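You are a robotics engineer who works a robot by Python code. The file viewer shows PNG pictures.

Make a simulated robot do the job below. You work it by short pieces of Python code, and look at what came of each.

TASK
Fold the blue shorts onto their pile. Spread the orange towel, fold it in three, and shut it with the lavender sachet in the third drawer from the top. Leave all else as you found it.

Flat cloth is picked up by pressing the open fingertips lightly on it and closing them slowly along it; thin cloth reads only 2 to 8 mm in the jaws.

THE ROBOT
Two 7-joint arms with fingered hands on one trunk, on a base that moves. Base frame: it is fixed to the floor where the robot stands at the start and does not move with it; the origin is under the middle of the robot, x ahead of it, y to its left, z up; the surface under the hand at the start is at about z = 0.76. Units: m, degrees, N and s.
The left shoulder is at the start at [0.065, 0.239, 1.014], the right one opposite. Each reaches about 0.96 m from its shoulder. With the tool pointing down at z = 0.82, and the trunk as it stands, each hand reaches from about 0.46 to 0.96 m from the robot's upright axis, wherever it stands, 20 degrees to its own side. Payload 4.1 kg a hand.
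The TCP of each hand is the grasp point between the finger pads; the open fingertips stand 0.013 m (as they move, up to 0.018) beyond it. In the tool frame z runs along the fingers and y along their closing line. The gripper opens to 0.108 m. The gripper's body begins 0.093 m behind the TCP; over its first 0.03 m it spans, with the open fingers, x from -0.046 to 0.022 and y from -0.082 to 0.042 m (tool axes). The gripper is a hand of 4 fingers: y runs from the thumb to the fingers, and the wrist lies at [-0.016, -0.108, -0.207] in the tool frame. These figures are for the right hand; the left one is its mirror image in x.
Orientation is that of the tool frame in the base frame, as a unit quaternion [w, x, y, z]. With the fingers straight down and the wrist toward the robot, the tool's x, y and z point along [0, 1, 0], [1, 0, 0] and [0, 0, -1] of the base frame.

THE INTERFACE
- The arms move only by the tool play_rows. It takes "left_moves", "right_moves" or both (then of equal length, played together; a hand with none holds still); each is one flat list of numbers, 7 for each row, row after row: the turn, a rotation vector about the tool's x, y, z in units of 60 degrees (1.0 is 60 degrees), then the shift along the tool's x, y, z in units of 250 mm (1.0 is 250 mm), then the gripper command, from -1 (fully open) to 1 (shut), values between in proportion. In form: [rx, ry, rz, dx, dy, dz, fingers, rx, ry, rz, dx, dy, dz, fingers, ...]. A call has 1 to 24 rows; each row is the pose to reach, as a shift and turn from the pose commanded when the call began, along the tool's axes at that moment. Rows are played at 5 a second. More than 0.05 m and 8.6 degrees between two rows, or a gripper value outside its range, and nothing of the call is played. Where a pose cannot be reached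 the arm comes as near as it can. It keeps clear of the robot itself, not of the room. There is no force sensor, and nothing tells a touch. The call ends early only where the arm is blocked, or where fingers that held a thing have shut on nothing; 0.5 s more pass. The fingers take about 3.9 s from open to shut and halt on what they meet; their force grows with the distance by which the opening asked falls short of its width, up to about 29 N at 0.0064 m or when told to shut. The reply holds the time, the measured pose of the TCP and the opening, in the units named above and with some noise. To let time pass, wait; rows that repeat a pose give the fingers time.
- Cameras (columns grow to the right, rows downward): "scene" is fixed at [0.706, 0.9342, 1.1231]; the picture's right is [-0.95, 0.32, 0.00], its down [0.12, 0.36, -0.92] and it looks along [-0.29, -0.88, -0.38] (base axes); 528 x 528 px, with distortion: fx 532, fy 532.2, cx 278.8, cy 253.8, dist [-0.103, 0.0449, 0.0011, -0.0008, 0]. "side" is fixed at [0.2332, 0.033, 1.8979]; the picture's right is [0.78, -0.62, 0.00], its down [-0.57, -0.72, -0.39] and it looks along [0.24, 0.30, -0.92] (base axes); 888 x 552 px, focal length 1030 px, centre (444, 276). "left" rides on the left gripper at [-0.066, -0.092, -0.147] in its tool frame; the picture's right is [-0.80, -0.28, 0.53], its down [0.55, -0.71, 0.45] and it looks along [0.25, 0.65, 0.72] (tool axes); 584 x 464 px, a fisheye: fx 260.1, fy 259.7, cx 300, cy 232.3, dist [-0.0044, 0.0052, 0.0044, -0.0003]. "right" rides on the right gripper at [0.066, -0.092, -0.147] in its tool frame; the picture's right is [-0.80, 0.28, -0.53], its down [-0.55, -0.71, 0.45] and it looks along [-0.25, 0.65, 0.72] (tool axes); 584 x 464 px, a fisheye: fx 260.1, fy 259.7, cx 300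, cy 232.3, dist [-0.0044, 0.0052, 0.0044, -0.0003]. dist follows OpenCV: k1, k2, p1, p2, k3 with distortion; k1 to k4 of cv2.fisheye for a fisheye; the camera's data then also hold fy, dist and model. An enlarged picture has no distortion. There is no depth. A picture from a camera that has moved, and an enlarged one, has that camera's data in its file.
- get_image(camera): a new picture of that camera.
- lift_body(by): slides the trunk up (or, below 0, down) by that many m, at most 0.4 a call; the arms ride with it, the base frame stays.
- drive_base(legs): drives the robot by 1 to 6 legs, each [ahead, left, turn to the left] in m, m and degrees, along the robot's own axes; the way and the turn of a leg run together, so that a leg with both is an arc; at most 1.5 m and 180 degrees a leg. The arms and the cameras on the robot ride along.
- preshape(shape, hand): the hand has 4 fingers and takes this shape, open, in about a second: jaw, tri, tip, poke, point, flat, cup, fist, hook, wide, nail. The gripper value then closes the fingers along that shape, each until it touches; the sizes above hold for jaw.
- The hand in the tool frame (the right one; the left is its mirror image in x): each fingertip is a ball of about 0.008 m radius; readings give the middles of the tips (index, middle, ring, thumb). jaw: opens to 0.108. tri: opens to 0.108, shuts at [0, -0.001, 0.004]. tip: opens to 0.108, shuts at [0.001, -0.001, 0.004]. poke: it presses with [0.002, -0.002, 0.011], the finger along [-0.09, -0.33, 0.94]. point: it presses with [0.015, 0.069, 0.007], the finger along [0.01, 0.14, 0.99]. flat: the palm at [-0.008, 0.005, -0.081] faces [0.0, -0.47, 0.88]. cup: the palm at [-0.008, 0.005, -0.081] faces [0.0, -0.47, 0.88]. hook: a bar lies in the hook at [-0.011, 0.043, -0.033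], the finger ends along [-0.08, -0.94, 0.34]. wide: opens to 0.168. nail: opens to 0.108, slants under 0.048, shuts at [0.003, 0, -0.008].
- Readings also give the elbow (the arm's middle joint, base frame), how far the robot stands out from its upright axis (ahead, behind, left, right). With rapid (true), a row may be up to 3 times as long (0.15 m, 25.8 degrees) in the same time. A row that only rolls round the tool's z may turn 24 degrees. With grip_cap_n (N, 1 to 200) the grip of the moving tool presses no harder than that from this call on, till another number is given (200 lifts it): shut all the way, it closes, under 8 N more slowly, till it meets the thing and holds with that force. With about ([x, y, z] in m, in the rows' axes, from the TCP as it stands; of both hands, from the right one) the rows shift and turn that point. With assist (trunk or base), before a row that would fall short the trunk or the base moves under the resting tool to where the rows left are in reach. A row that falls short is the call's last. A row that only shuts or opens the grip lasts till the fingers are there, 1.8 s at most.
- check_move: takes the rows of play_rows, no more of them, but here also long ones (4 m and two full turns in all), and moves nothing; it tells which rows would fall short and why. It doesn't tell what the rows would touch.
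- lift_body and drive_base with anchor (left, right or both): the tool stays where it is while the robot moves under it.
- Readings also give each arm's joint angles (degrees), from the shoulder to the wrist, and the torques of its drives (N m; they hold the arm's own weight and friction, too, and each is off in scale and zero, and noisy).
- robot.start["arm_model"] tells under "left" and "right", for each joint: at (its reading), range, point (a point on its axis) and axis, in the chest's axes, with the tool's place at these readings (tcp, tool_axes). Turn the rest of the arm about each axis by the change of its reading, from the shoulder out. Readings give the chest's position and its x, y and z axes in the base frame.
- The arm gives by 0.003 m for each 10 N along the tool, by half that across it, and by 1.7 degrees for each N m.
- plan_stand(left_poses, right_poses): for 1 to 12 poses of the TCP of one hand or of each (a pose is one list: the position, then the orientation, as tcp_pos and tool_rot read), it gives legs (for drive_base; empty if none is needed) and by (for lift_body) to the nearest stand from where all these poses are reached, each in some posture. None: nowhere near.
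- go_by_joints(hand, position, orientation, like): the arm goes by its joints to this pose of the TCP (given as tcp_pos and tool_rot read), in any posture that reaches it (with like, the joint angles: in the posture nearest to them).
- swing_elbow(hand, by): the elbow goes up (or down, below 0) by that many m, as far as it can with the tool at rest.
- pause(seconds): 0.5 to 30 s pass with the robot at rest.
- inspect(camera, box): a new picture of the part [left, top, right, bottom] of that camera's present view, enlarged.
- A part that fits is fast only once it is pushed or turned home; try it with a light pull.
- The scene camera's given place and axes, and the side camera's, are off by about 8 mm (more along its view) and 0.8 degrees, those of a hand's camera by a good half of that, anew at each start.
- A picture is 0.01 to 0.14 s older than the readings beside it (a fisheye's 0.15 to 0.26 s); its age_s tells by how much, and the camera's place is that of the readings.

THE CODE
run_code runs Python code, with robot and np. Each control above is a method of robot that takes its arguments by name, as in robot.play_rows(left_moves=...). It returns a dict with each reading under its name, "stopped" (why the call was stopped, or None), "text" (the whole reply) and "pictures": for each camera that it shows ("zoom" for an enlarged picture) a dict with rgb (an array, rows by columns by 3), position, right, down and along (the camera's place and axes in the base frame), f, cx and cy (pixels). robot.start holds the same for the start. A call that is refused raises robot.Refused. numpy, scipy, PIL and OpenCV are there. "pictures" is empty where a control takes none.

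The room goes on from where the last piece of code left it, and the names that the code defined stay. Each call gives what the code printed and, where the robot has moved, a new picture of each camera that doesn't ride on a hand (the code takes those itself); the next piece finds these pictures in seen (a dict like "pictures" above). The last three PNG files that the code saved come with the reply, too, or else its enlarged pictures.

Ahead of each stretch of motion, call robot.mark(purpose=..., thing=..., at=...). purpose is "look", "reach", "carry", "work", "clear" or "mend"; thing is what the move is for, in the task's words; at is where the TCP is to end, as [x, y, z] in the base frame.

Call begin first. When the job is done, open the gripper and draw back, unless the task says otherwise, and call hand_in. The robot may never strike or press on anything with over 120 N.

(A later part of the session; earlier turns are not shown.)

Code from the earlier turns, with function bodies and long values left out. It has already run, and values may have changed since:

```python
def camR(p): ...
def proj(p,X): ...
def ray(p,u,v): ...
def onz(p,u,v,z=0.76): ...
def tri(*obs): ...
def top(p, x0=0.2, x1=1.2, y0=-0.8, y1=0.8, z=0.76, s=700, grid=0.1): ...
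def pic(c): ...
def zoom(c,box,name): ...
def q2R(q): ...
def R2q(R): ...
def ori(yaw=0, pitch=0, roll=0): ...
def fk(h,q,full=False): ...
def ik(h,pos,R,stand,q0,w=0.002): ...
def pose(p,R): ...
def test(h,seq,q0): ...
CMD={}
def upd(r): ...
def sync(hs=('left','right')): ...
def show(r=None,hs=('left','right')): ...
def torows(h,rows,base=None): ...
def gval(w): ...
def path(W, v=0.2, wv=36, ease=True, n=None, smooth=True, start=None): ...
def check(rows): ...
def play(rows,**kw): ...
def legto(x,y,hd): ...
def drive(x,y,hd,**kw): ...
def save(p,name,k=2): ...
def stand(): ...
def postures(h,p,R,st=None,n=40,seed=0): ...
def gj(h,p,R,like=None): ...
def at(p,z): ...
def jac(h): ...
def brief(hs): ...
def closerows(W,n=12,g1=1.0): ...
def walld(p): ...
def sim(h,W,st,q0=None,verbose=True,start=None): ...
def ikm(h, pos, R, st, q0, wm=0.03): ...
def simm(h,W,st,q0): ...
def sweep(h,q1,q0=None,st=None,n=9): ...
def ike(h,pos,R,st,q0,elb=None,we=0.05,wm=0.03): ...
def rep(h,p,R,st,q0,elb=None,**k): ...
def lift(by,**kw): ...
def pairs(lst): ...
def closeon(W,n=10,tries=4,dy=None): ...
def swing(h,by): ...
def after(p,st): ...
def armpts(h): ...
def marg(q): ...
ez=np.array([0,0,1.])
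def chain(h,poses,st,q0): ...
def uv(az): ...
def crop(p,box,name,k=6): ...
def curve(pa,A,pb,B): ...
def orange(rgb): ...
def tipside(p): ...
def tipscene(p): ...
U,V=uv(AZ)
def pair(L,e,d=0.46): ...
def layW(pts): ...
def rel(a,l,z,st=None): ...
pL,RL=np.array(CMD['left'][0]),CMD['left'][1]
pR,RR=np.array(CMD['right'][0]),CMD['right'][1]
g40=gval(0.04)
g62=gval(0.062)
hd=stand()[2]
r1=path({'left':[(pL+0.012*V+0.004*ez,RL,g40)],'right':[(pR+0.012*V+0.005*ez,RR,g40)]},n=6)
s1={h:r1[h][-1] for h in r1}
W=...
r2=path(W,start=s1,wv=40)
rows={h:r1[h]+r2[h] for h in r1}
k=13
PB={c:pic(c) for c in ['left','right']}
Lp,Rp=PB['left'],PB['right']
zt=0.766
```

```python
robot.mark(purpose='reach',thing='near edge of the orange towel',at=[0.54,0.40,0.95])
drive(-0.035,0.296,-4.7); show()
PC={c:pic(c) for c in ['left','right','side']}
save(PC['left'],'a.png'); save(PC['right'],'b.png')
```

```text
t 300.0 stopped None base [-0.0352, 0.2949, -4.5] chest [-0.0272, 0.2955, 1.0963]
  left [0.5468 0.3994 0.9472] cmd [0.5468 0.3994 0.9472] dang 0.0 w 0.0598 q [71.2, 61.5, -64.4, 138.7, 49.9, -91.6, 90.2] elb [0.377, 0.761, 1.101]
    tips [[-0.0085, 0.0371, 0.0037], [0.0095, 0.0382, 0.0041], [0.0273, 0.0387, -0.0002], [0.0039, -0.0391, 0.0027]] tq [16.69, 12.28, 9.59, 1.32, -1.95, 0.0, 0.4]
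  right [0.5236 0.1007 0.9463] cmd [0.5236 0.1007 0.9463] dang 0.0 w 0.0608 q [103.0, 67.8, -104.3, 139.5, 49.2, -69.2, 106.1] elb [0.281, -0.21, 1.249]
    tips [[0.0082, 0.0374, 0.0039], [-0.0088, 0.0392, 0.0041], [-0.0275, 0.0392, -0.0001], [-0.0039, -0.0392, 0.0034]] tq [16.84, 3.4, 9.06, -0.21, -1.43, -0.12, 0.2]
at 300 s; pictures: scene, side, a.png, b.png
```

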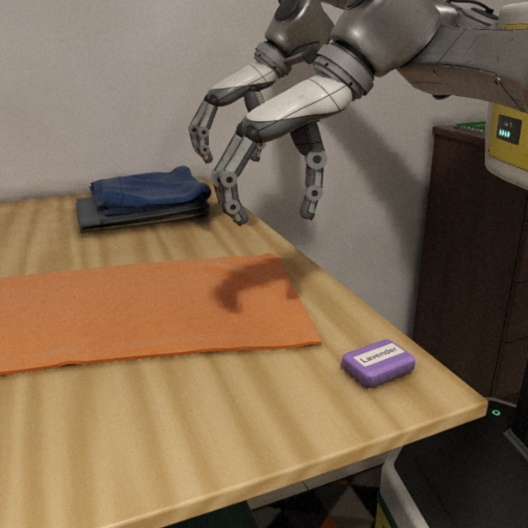

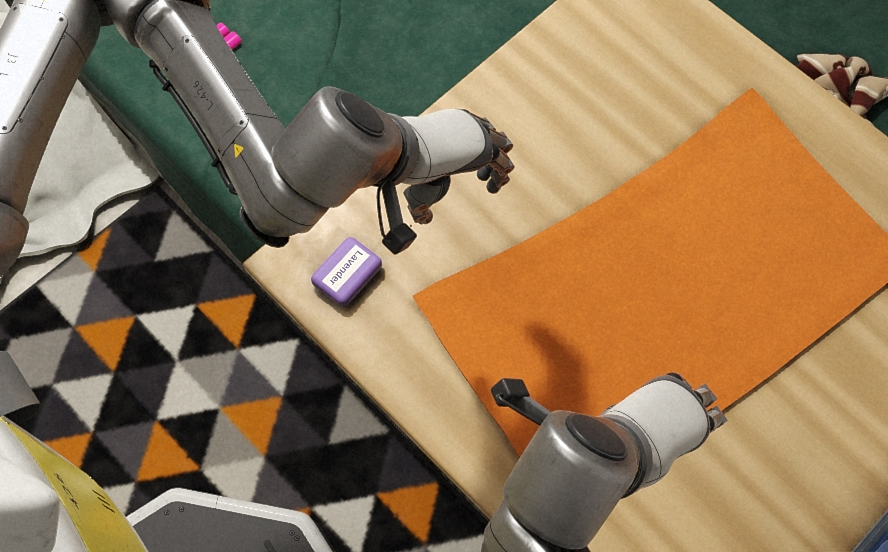

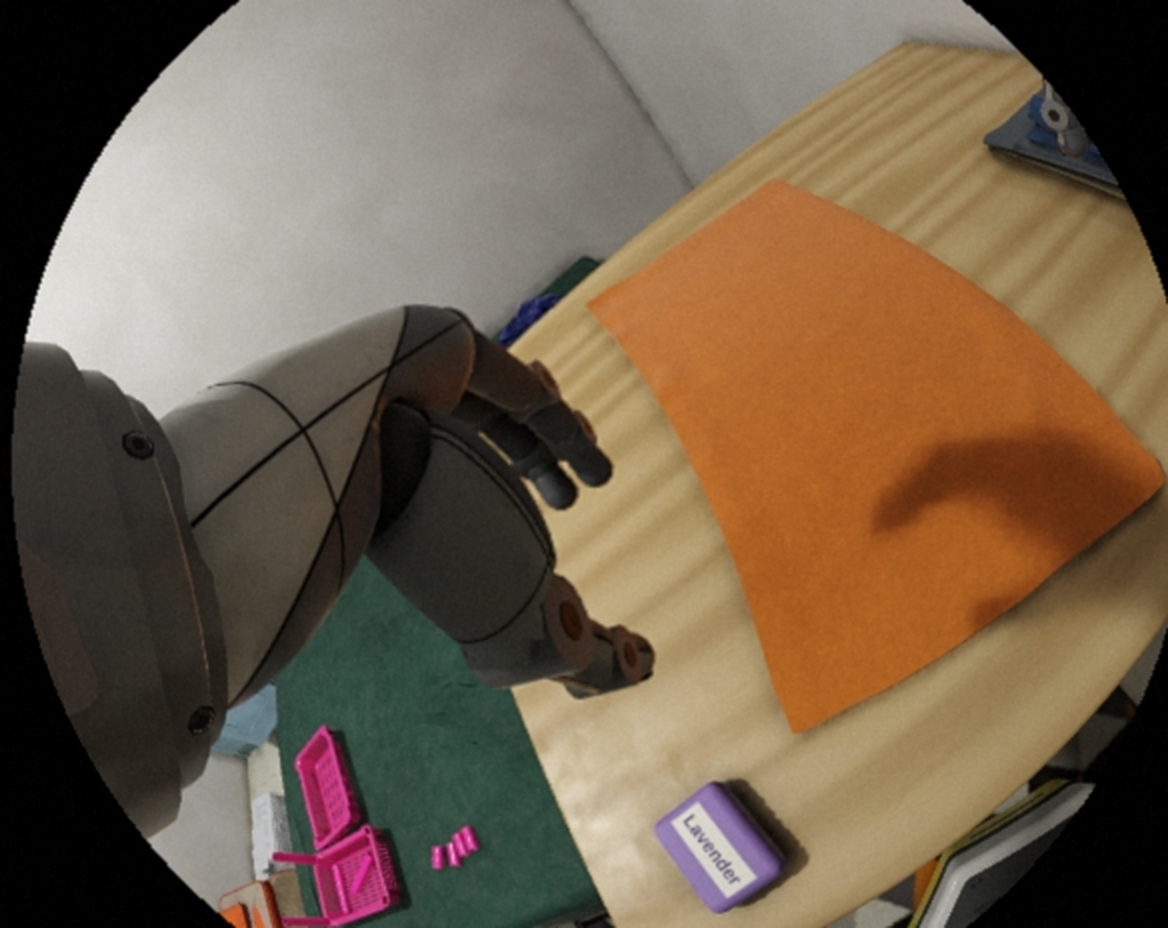

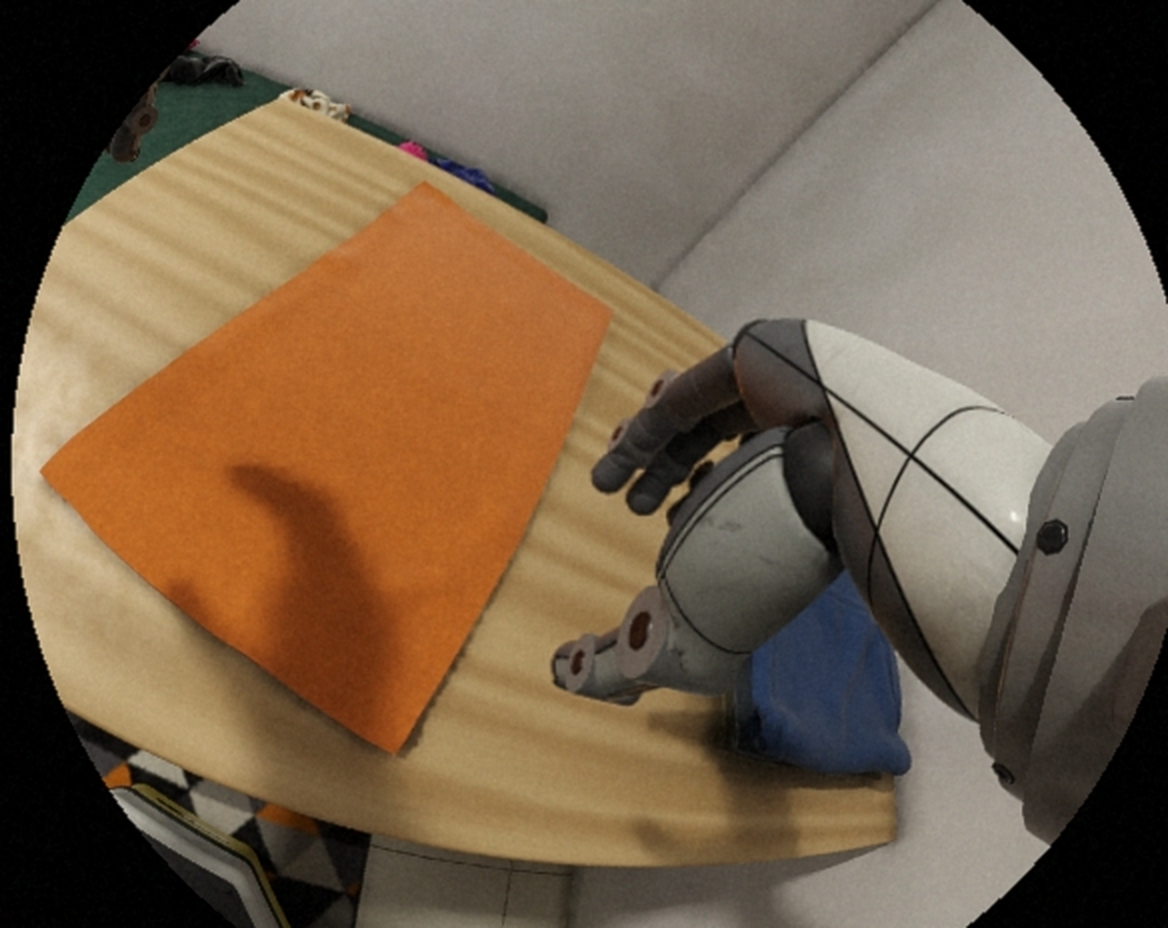

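```python
Lp,Rp=PC['left'],PC['right']
for n,a,b in [('NL',(795,733),(41,471)),('NR',(1165,478),(397,754)),('FL',(587,303),(425,181)),('FR',(777,179),(613,315))]:
    print(n,np.round(onz(Lp,a[0]/2,a[1]/2,zt),3),np.round(onz(Rp,b[0]/2,b[1]/2,zt),3),np.round(tri((Lp,a[0]/2,a[1]/2),(Rp,b[0]/2,b[1]/2))[0],3))
print([np.round(onz(Lp,u/2,v/2,zt),3) for u,v in [(870,696),(950,651),(1030,596)]],[np.round(onz(Rp,u/2,v/2,zt),3) for u,v in [(170,595),(250,660),(330,715)]])
```

```text
NL [0.49  0.401 0.766] [0.488 0.396 0.766] [0.49  0.403 0.756]
NR [0.456 0.114 0.766] [0.454 0.11  0.766] [0.456 0.108 0.757]
FL [1.012 0.356 0.766] [1.001 0.353 0.766] [1.013 0.356 0.763]
FR [0.974 0.072 0.766] [0.969 0.064 0.766] [1.003 0.057 0.747]
[array([0.484, 0.352, 0.766]), array([0.476, 0.298, 0.766]), array([0.47 , 0.24 , 0.766])] [array([0.475, 0.271, 0.766]), array([0.467, 0.21 , 0.766]), array([0.459, 0.155, 0.766])]
at 300 s; pictures: none, as the robot has not moved
```

```python
NL=np.array([0.490,0.400,0]); NR=np.array([0.455,0.110,0]); FL=np.array([1.003,0.356,0]); FR=np.array([0.971,0.066,0])
AZ=-5.3; U,V=uv(AZ)
PL=NL-0.040*V+0.012*U; PR=NR+0.040*V+0.013*U
RL=ori(AZ-6,4,0); RR=ori(AZ+6,4,0)
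W={'left':[(PL+0.83*ez+0.004*U,RL,g62),(PL+0.7765*ez,RL,g62)],'right':[(PR+0.83*ez+0.004*U,RR,g62),(PR+0.7765*ez,RR,g62)]}
rows=path(W,v=0.15); print(len(rows['left'])); c=check(rows)
if 'short' not in c['text']:
    robot.mark(purpose='reach',thing='near edge of the orange towel',at=list(PL+0.7765*ez))
    play(rows); brief(['left','right'])
    ZL=zoom('left',[240,170,440,370],'a.png'); ZR=zoom('right',[144,170,344,370],'b.png'); ZC=zoom('scene',[220,230,380,390],'c.png')
```

```text
9
9 rows: every row is in reach
left fingertips at the last pose, as now bent (base frame): [[0.532, 0.343, 0.777], [0.536, 0.361, 0.777], [0.54, 0.379, 0.781], [0.459, 0.371, 0.772]]
right fingertips at the last pose, as now bent (base frame): [[0.508, 0.158, 0.776], [0.51, 0.14, 0.776], [0.509, 0.121, 0.78], [0.432, 0.145, 0.772]]
l cmd [0.4983 0.3591 0.7765] d [-2.1  0.6  1.3] ang [ 0.2 -0.3  0.2] w 0.0598 tipz [3.7, 4.1, -0.2, 2.7] tipy [37.1, 38.2, 38.7, -39.1] tq [15.74, 11.12, 7.97, 3.66, -2.03, -0.04, 0.28]
r cmd [0.4716 0.1486 0.7765] d [-1.6 -0.   0.8] ang [ 0.1 -0.1  0. ] w 0.0608 tipz [3.9, 4.1, -0.1, 3.4] tipy [37.4, 39.2, 39.2, -39.2] tq [16.68, 5.6, 7.82, 3.93, -1.52, -0.15, 0.11]
at 303 s; pictures: scene, side, a.png, b.png, c.png
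```

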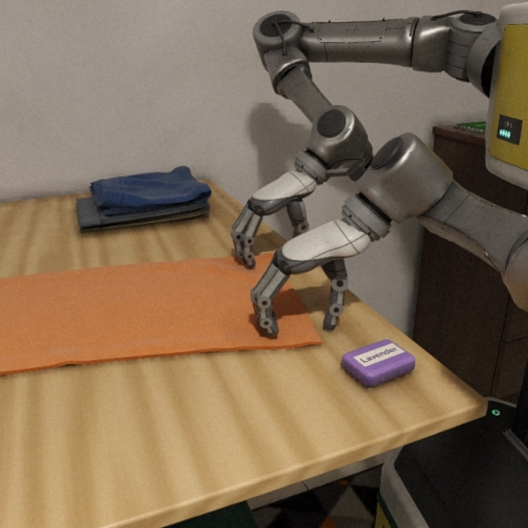

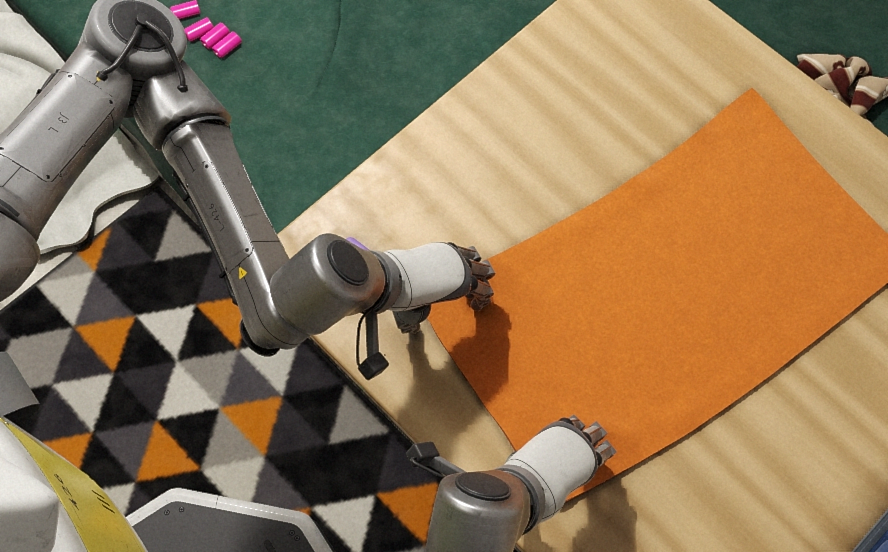

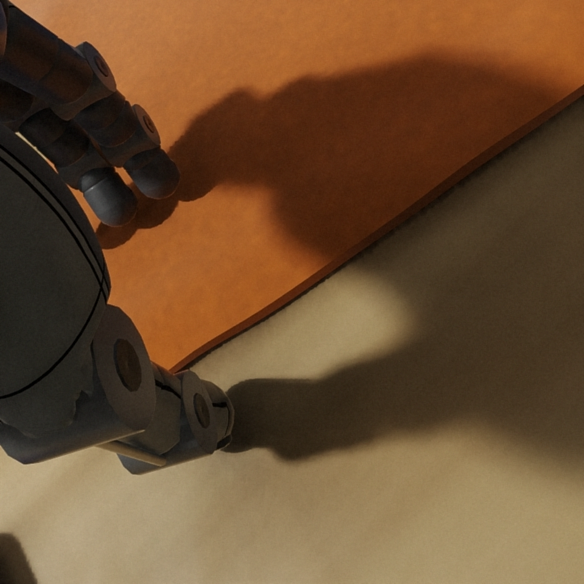

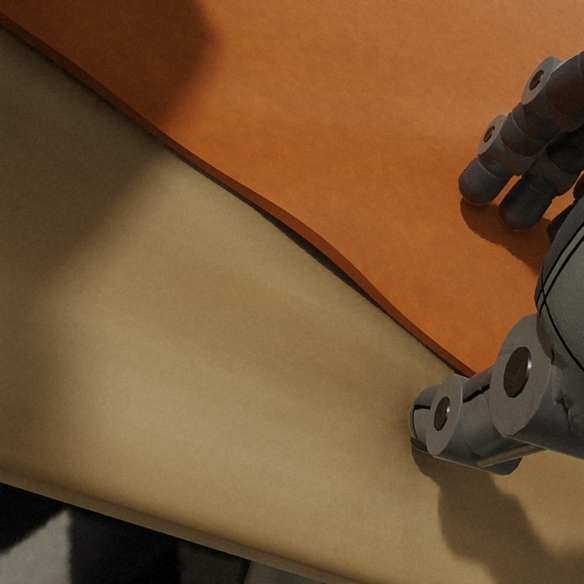

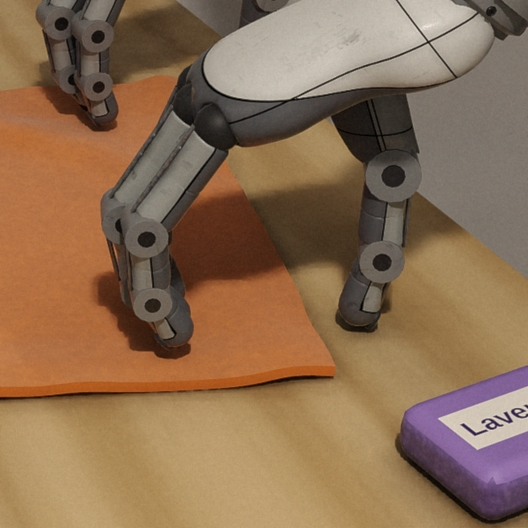

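```python
zp=0.7728
play(path({'left':[(PL+zp*ez,RL,g62)],'right':[(PR+(zp+0.0003)*ez,RR,g62)]},n=2)); brief(['left','right'])
closeon({'left':(PL+(zp-0.0005)*ez,RL),'right':(PR+(zp-0.0002)*ez,RR)},n=12); brief(['left','right'])
ZL=zoom('left',[240,170,440,370],'a.png'); ZR=zoom('right',[144,170,344,370],'b.png'); ZC=zoom('scene',[220,230,380,390],'c.png')
```

```text
l cmd [0.4983 0.3591 0.7728] d [-2.2  0.8  3.4] ang [ 0.2 -0.3  0.2] w 0.0601 tipz [3.7, 4.1, -0.2, 2.7] tipy [37.1, 38.2, 38.7, -39.1] tq [13.9, 9.09, 7.11, 3.14, -1.25, 0.33, 0.32]
r cmd [0.4716 0.1486 0.7731] d [-1.1  0.1  2.7] ang [ 0.1 -0.   0.1] w 0.0608 tipz [3.9, 4.1, -0.1, 3.4] tipy [37.4, 39.2, 39.2, -39.2] tq [15.59, 4.1, 6.95, 3.74, -1.22, 0.04, 0.15]
l cmd [0.4983 0.3591 0.7723] d [-1.6  0.7  2.4] ang [ 0.  -0.2  0.2] w 0.0043 tipz [2.7, 3.5, -0.2, -0.9] tipy [6.8, 9.9, 7.3, -2.9] tq [15.04, 10.02, 6.6, 2.97, -1.21, -0.14, 0.27]
r cmd [0.4716 0.1486 0.7726] d [-1.1  0.4  1.9] ang [ 0.1 -0.2  0.1] w 0.0098 tipz [2.7, 4.0, 0.4, 1.4] tipy [11.2, 15.2, 10.9, -4.8] tq [15.54, 5.22, 6.22, 3.92, -0.75, 0.0, 0.18]
at 310 s; pictures: scene, side, a.png, b.png, c.png
```

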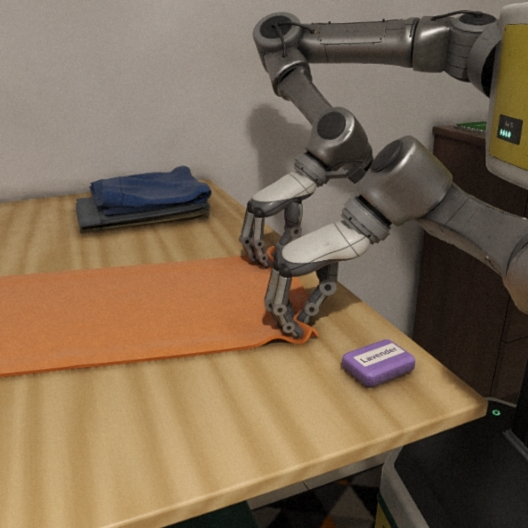

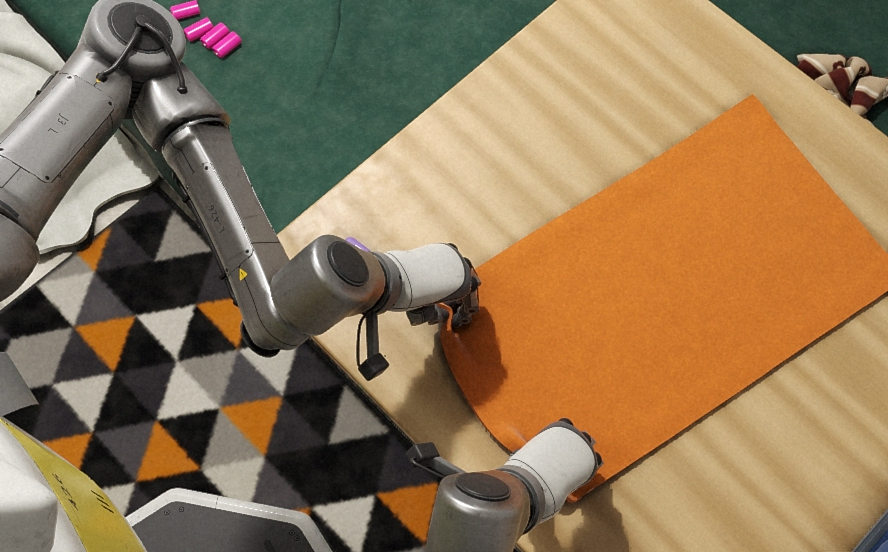

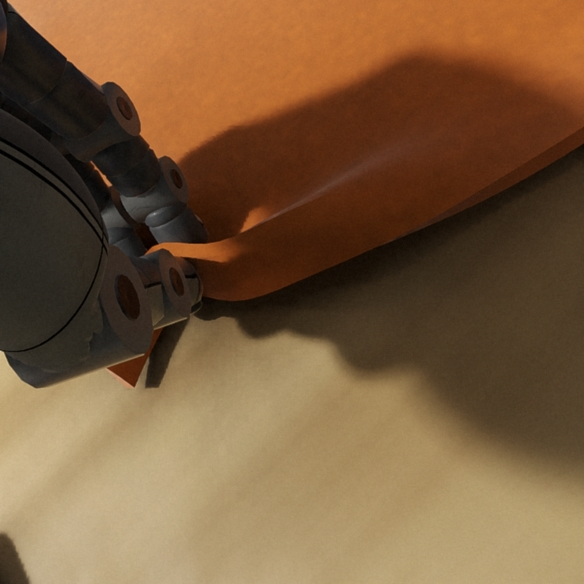

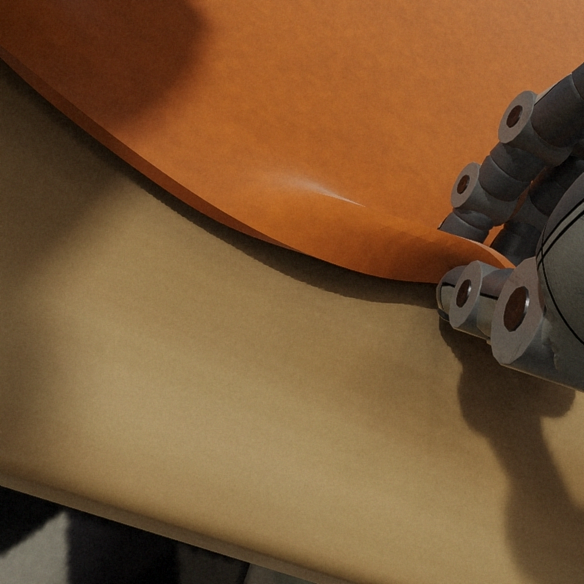

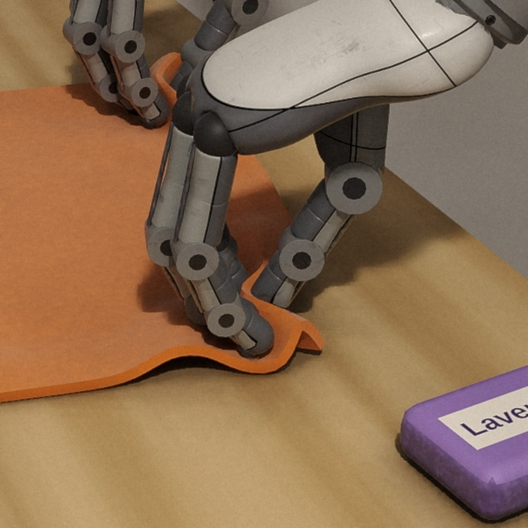

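```python
PD={c:pic(c) for c in ['left','right','side']}
print('before',onz(PC['side'],752,88,zt),'now',onz(PD['side'],754,96,zt))
from PIL import Image
def tops(p,name,box=(0.40,1.06,-0.02,0.48),z=0.766,s=1500):
    im=top(p,*box,z=z,s=s,grid=0.05)
    (Image.fromarray(im) if isinstance(im,np.ndarray) else im).save(name)
tops(PC['side'],'a.png'); tops(PD['side'],'b.png')
```

```text
before [1.00048546 0.36418798 0.766     ] now [0.9939418  0.35399353 0.766     ]
at 310 s; pictures: a.png, b.png
```

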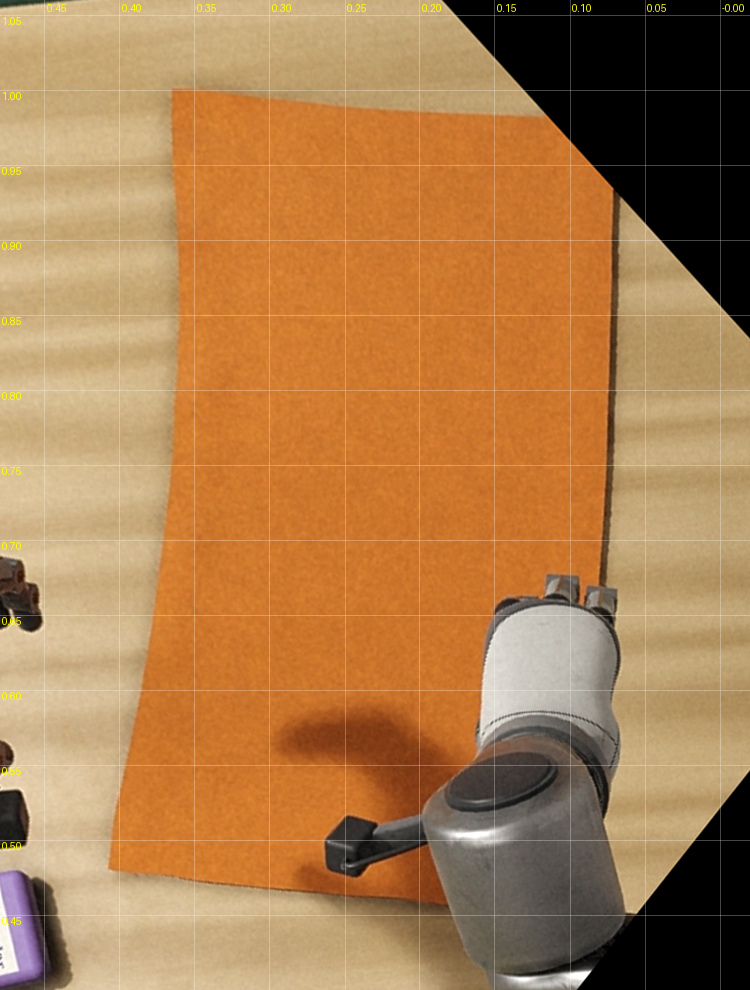

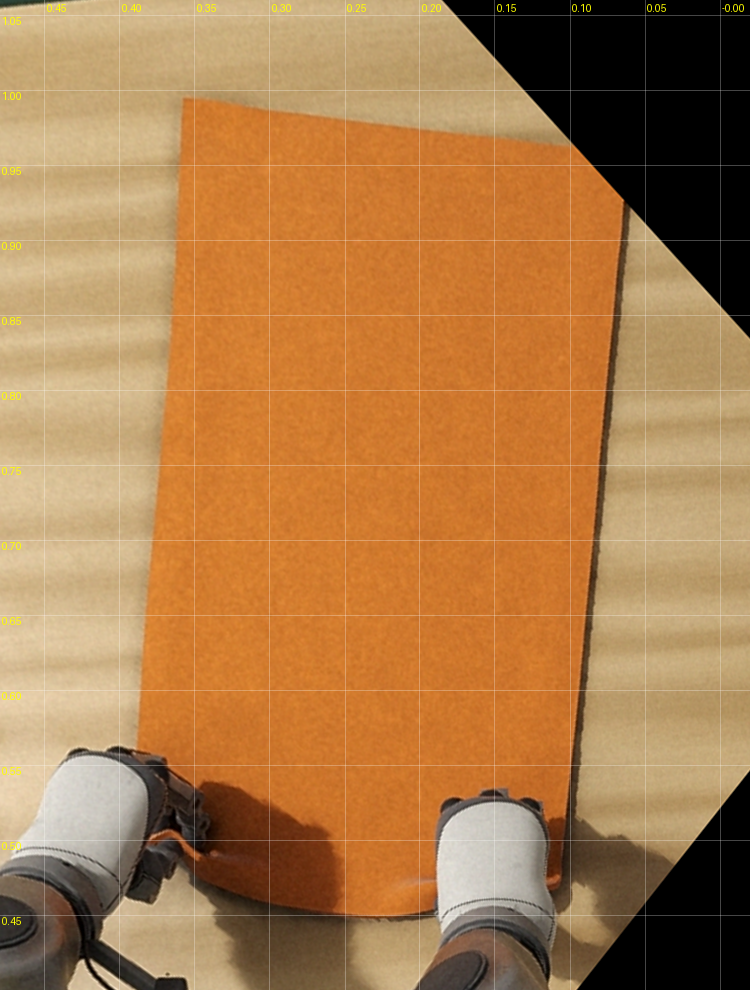

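```python
AZ=-4.7; U,V=uv(AZ)
PL0=np.array([0.4975,0.3595,0]); PR0=np.array([0.471,0.149,0])
def foldW(pts,g=1,yin=6):
    return {'left':[(PL0+d*U+z*ez+0.001*V,ori(AZ-yin,p,0),g) for d,z,p in pts],'right':[(PR0+d*U+z*ez-0.001*V,ori(AZ+yin,p,0),g) for d,z,p in pts]}
W=foldW([(0.006,0.80,3),(0.03,0.84,0),(0.07,0.872,-8)])
rows=path(W,v=0.12); c=check(rows)
if 'short' not in c['text']:
    robot.mark(purpose='work',thing='orange towel',at=list(PL0+0.275*U+0.792*ez))
    play(rows); brief(['left','right'])
    ZC=zoom('scene',[100,170,380,400],'c.png')
```

```text
8 rows: every row is in reach
left fingertips at the last pose, as now bent (base frame): [[0.569, 0.338, 0.87], [0.576, 0.363, 0.869], [0.577, 0.38, 0.873], [0.562, 0.354, 0.874]]
right fingertips at the last pose, as now bent (base frame): [[0.549, 0.153, 0.869], [0.554, 0.134, 0.867], [0.55, 0.115, 0.87], [0.534, 0.144, 0.873]]
l cmd [0.5673 0.3548 0.872 ] d [-2.4  0.1  1.8] ang [-0.  -0.1 -0.1] w 0.0004 tipz [4.2, 4.7, 0.1, 0.4] tipy [11.8, 9.5, 2.3, 0.0] tq [17.57, 11.27, 9.43, 1.51, -2.01, -0.3, 0.23]
r cmd [0.5407 0.1423 0.872 ] d [-1.5  1.   1.8] ang [ 0.3 -0.1  0.1] w 0.0035 tipz [4.3, 5.6, 0.8, 1.0] tipy [8.6, 14.3, 5.8, -0.7] tq [18.36, 4.43, 8.32, 0.07, -1.3, -0.19, 0.13]
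at 312 s; pictures: scene, side, c.png
```

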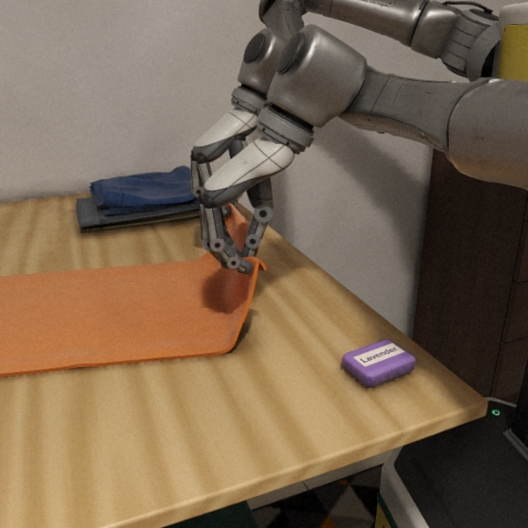

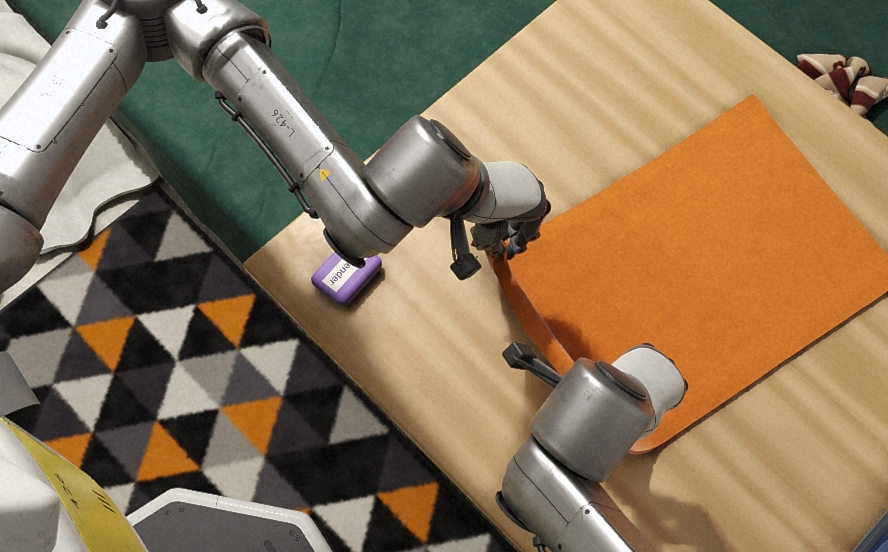

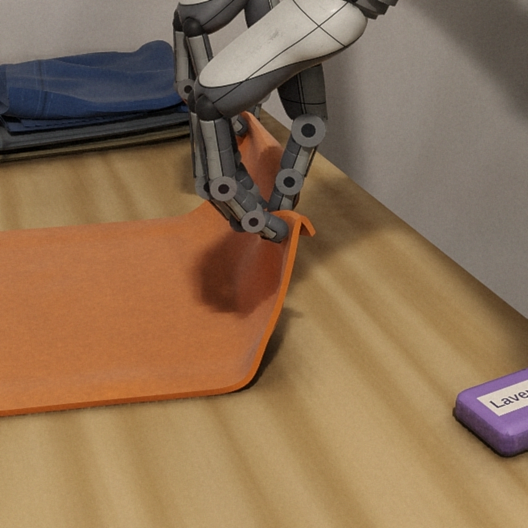

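```python
st=stand()
drive(st[0]+0.155*U[0],st[1]+0.155*U[1],st[2]); brief(['left','right']); print(stand())
W=foldW([(0.248,0.835,-20),(0.268,0.803,-29),(0.272,0.794,-30)])
rows=path(W,v=0.1); c=check(rows)
if 'short' not in c['text']:
    play(rows); brief(['left','right'])
    ZC=zoom('scene',[0,220,260,400],'c.png')
    PD={c:pic(c) for c in ['left','right','side']}
    tops(PD['side'],'a.png',z=0.77); save(PD['left'],'b.png')
```

```text
l cmd [0.7207 0.3423 0.8737] d [0. 0. 0.] ang [0. 0. 0.] w 0.0004 tipz [4.2, 4.7, 0.1, 0.4] tipy [11.8, 9.5, 2.3, 0.0] tq [18.64, 12.83, 9.31, 1.25, -1.98, -0.16, 0.19]
r cmd [0.695  0.1309 0.8737] d [0. 0. 0.] ang [0. 0. 0.] w 0.0031 tipz [5.0, 5.6, -0.4, 1.0] tipy [10.0, 14.3, 4.9, -0.7] tq [18.38, 5.83, 8.6, 0.07, -1.31, -0.27, 0.16]
(0.12, 0.2823, -4.4, 1.0958)
7 rows: every row is in reach
left fingertips at the last pose, as now bent (base frame): [[0.774, 0.328, 0.784], [0.777, 0.348, 0.786], [0.776, 0.364, 0.793], [0.768, 0.335, 0.794]]
right fingertips at the last pose, as now bent (base frame): [[0.748, 0.139, 0.785], [0.752, 0.116, 0.782], [0.747, 0.098, 0.791], [0.739, 0.128, 0.794]]
l cmd [0.7687 0.3382 0.794 ] d [ 0.2 -0.6  0.2] ang [-0.3 -0.3 -0.1] w 0.0006 tipz [4.2, 4.7, 0.1, 0.4] tipy [11.8, 9.5, 2.3, 0.0] tq [20.13, 12.47, 9.0, 1.12, -1.62, -0.2, 0.16]
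r cmd [0.742  0.1257 0.794 ] d [-0.1  0.7 -0.1] ang [ 0.1 -0.2 -0.2] w 0.0014 tipz [3.0, 4.7, -0.4, 1.0] tipy [8.6, 13.8, 4.9, -0.7] tq [22.55, 7.99, 8.21, -0.74, -1.2, -0.01, 0.08]
at 316 s; pictures: scene, side, c.png, a.png, b.png
```

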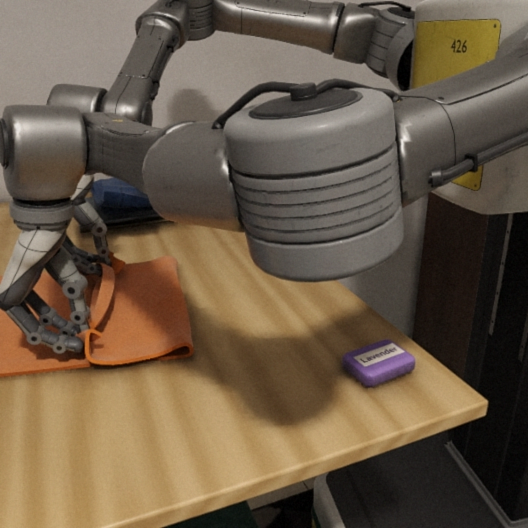

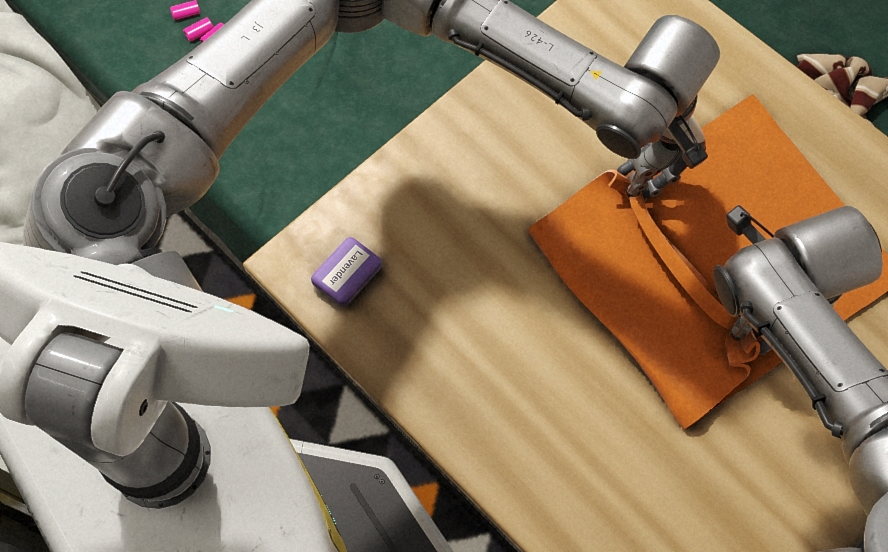

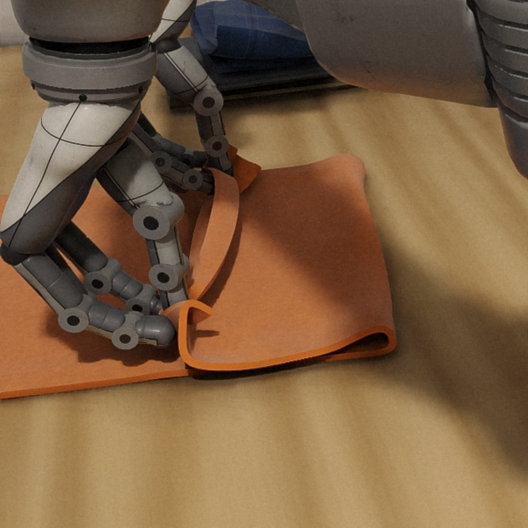

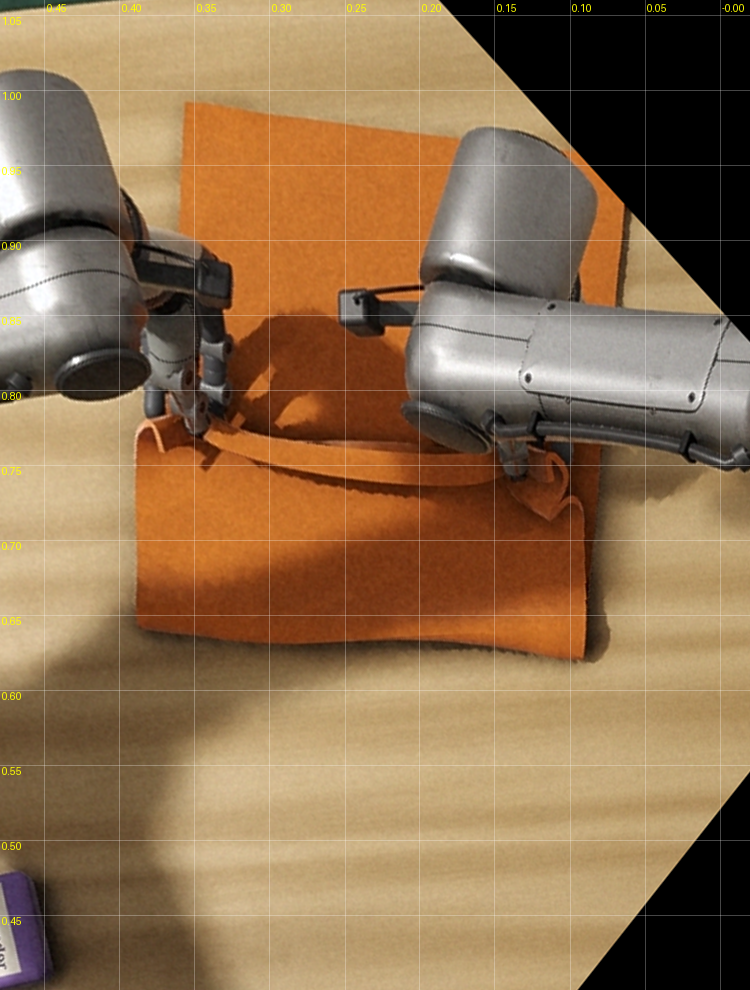

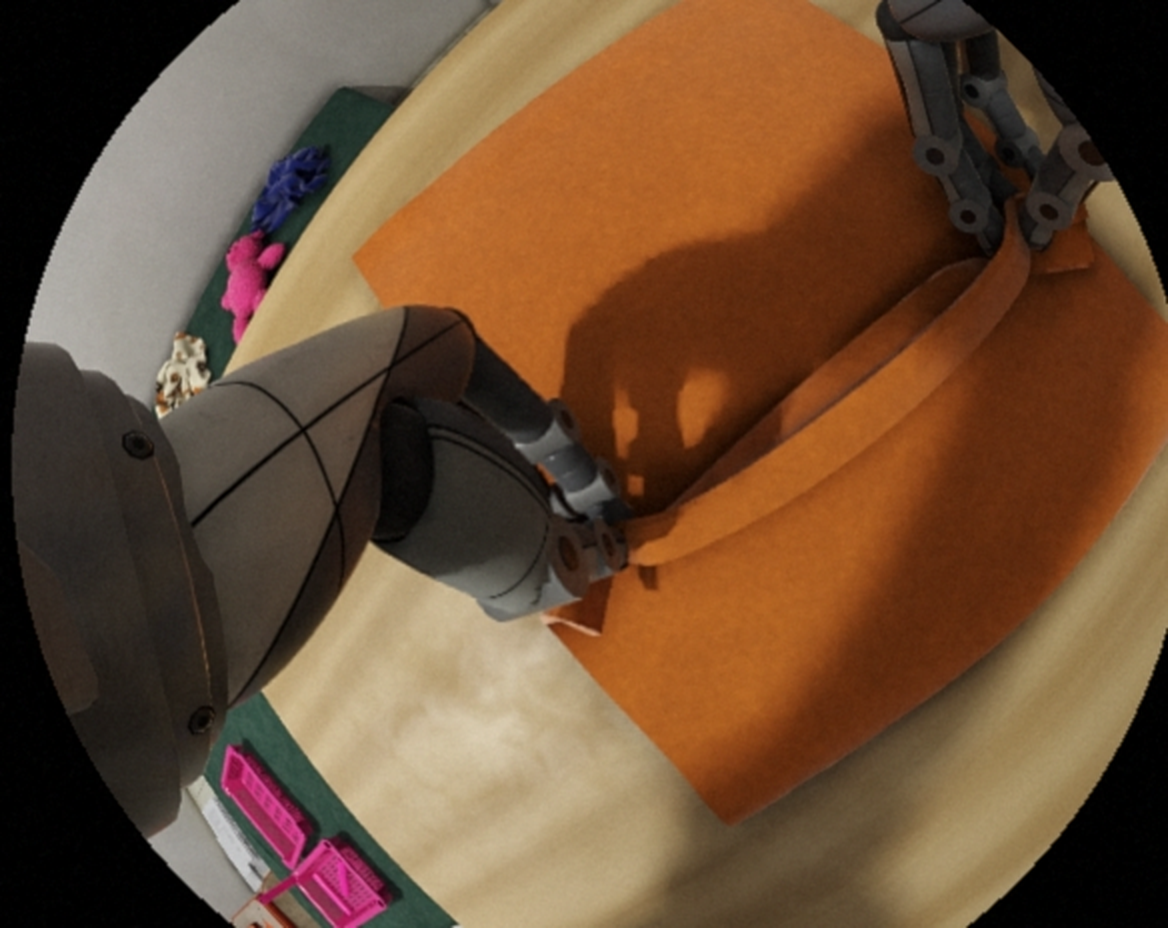

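```python
PL0=PL0-0.009*V+0.005*U; PR0=PR0-0.009*V
r1=path(foldW([(0.275,0.795,-32)]),n=3); s1={h:r1[h][-1] for h in r1}
r2=path(foldW([(0.292,0.806,-28)],g=g62),n=8,start=s1)
rows={h:r1[h]+r2[h] for h in r1}; c=check(rows)
if 'short' not in c['text']:
    play(rows); brief(['left','right'])
    ZC=zoom('scene',[0,220,260,400],'c.png')
    PD={c:pic(c) for c in ['left','right','side']}
    tops(PD['side'],'a.png',z=0.77); save(PD['left'],'b.png')
```

```text
11 rows: every row is in reach
left fingertips at the last pose, as now bent (base frame): [[0.799, 0.317, 0.796], [0.801, 0.337, 0.798], [0.801, 0.353, 0.805], [0.792, 0.324, 0.806]]
right fingertips at the last pose, as now bent (base frame): [[0.766, 0.132, 0.799], [0.771, 0.107, 0.795], [0.766, 0.088, 0.803], [0.759, 0.117, 0.806]]
l cmd [0.7928 0.3272 0.806 ] d [ 0.4 -0.5 -0.2] ang [-0.1  0.1  0. ] w 0.0531 tipz [3.9, 4.0, -0.1, 2.7] tipy [36.2, 35.6, 37.6, -35.9] tq [21.41, 11.52, 10.01, 1.6, -1.41, 0.29, 0.31]
r cmd [0.7612 0.1151 0.806 ] d [ 0.3  0.2 -0.2] ang [-0.1  0.2  0.1] w 0.0519 tipz [4.4, 4.2, 1.3, 3.5] tipy [36.1, 35.8, 36.1, -36.2] tq [22.64, 5.75, 8.85, -1.03, -1.16, 0.35, 0.06]
at 319 s; pictures: scene, side, c.png, a.png, b.png
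```

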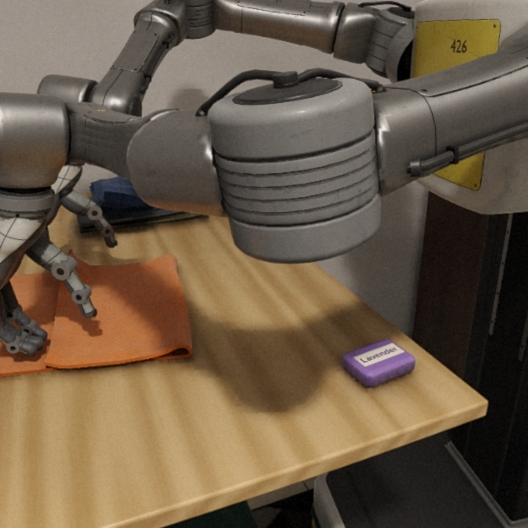

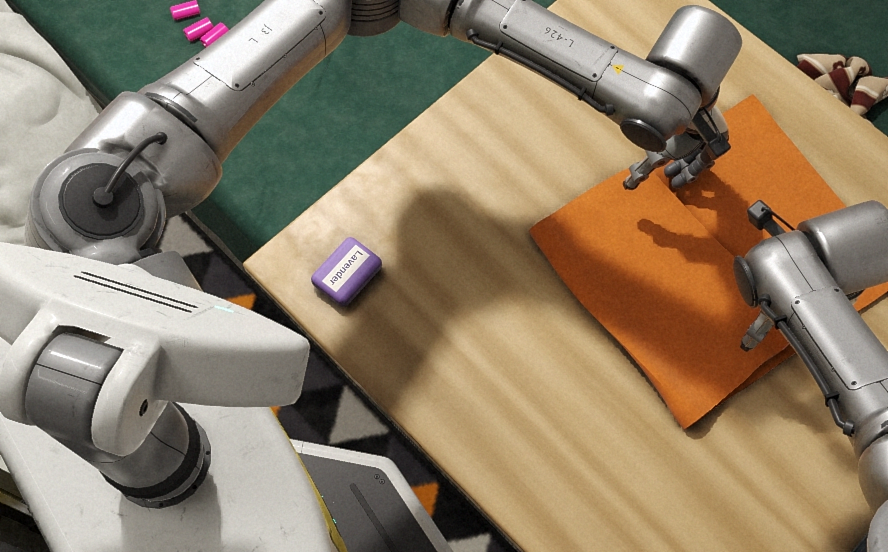

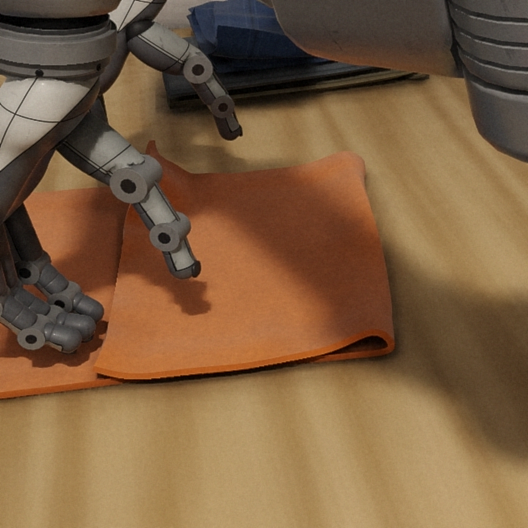

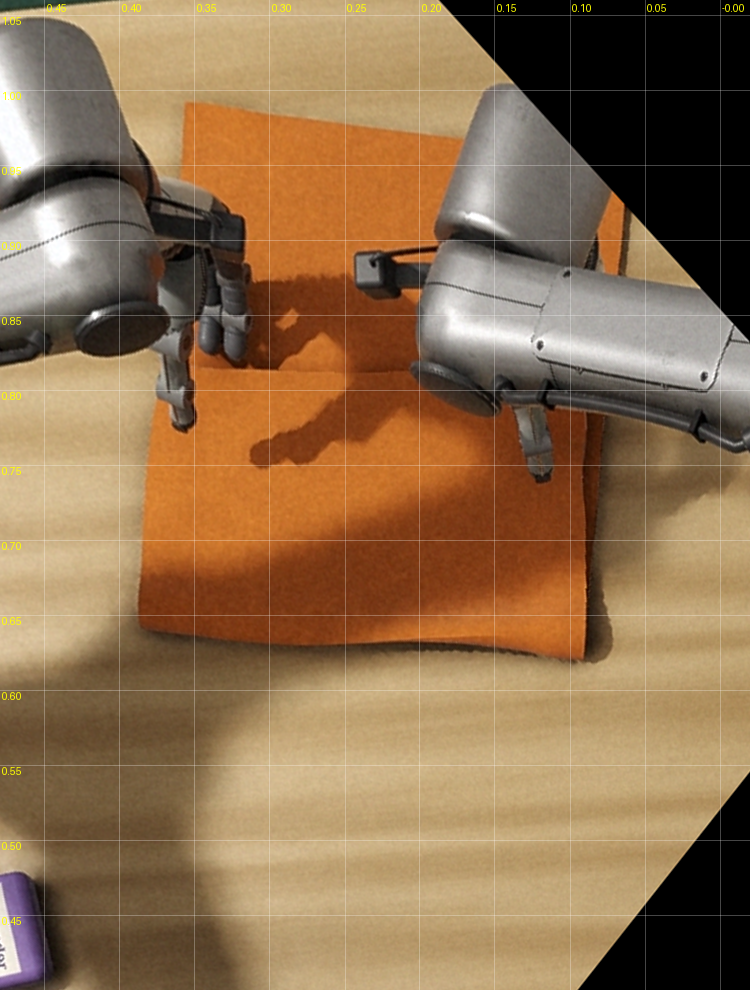

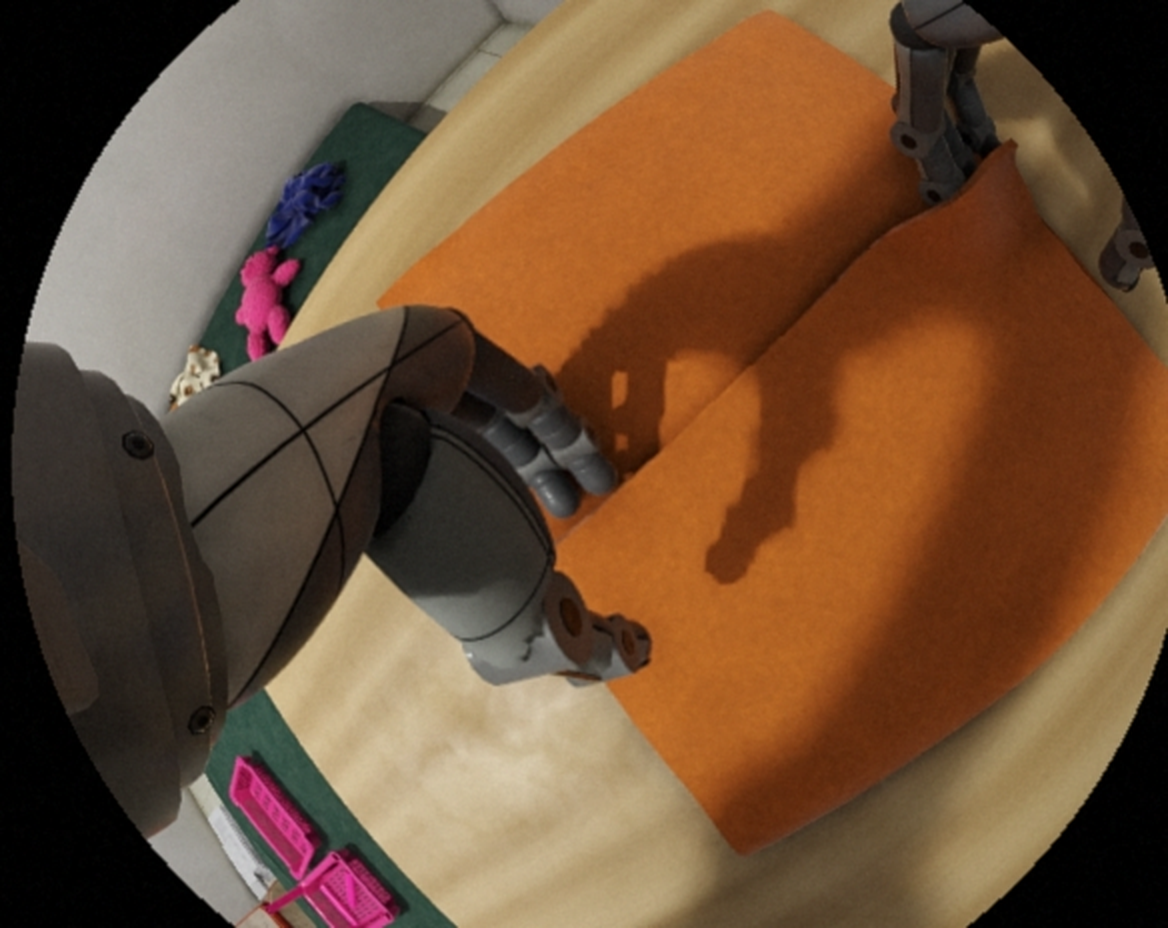

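```python
Lp,Rp=PD['left'],PD['right']; save(Rp,'a.png')
print([np.round(onz(Lp,u/2,v/2,zt),3) for u,v in [(378,302),(450,232),(560,145),(680,62),(765,10)]])
PL2=np.array([0.999,0.353,0])-0.04*V-0.012*U; PR2=np.array([0.962,0.061,0])+0.04*V-0.008*U
print(PL2,PR2)
RL=ori(AZ-10,-2.5,0); RR=ori(AZ+6,-2.5,0)
W={'left':[(np.array(CMD['left'][0])+0.035*U+0.012*ez,ori(AZ-7,-22,0),g62),(PL2-0.03*U+0.825*ez,ori(AZ-9,-5,0),g62),(PL2+0.785*ez,RL,g62)],
   'right':[(np.array(CMD['right'][0])+0.04*U+0.008*ez,ori(AZ+6,-24,0),g62),(PR2-0.03*U+0.825*ez,ori(AZ+6,-5,0),g62),(PR2+0.785*ez,RR,g62)]}
rows=path(W,v=0.15); c=check(rows)
```

```text
[array([1.002, 0.346, 0.766]), array([0.993, 0.286, 0.766]), array([0.978, 0.208, 0.766]), array([0.965, 0.124, 0.766]), array([0.957, 0.057, 0.766])]
[0.98376281 0.31411777 0.        ] [0.95730444 0.101521   0.        ]
10 rows: every row is in reach
left fingertips at the last pose, as now bent (base frame): [[1.018, 0.296, 0.78], [1.023, 0.314, 0.78], [1.029, 0.332, 0.784], [0.948, 0.328, 0.784]]
right fingertips at the last pose, as now bent (base frame): [[0.995, 0.112, 0.779], [0.995, 0.094, 0.779], [0.997, 0.075, 0.783], [0.918, 0.097, 0.783]]
at 319 s; pictures: scene, side, a.png
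```

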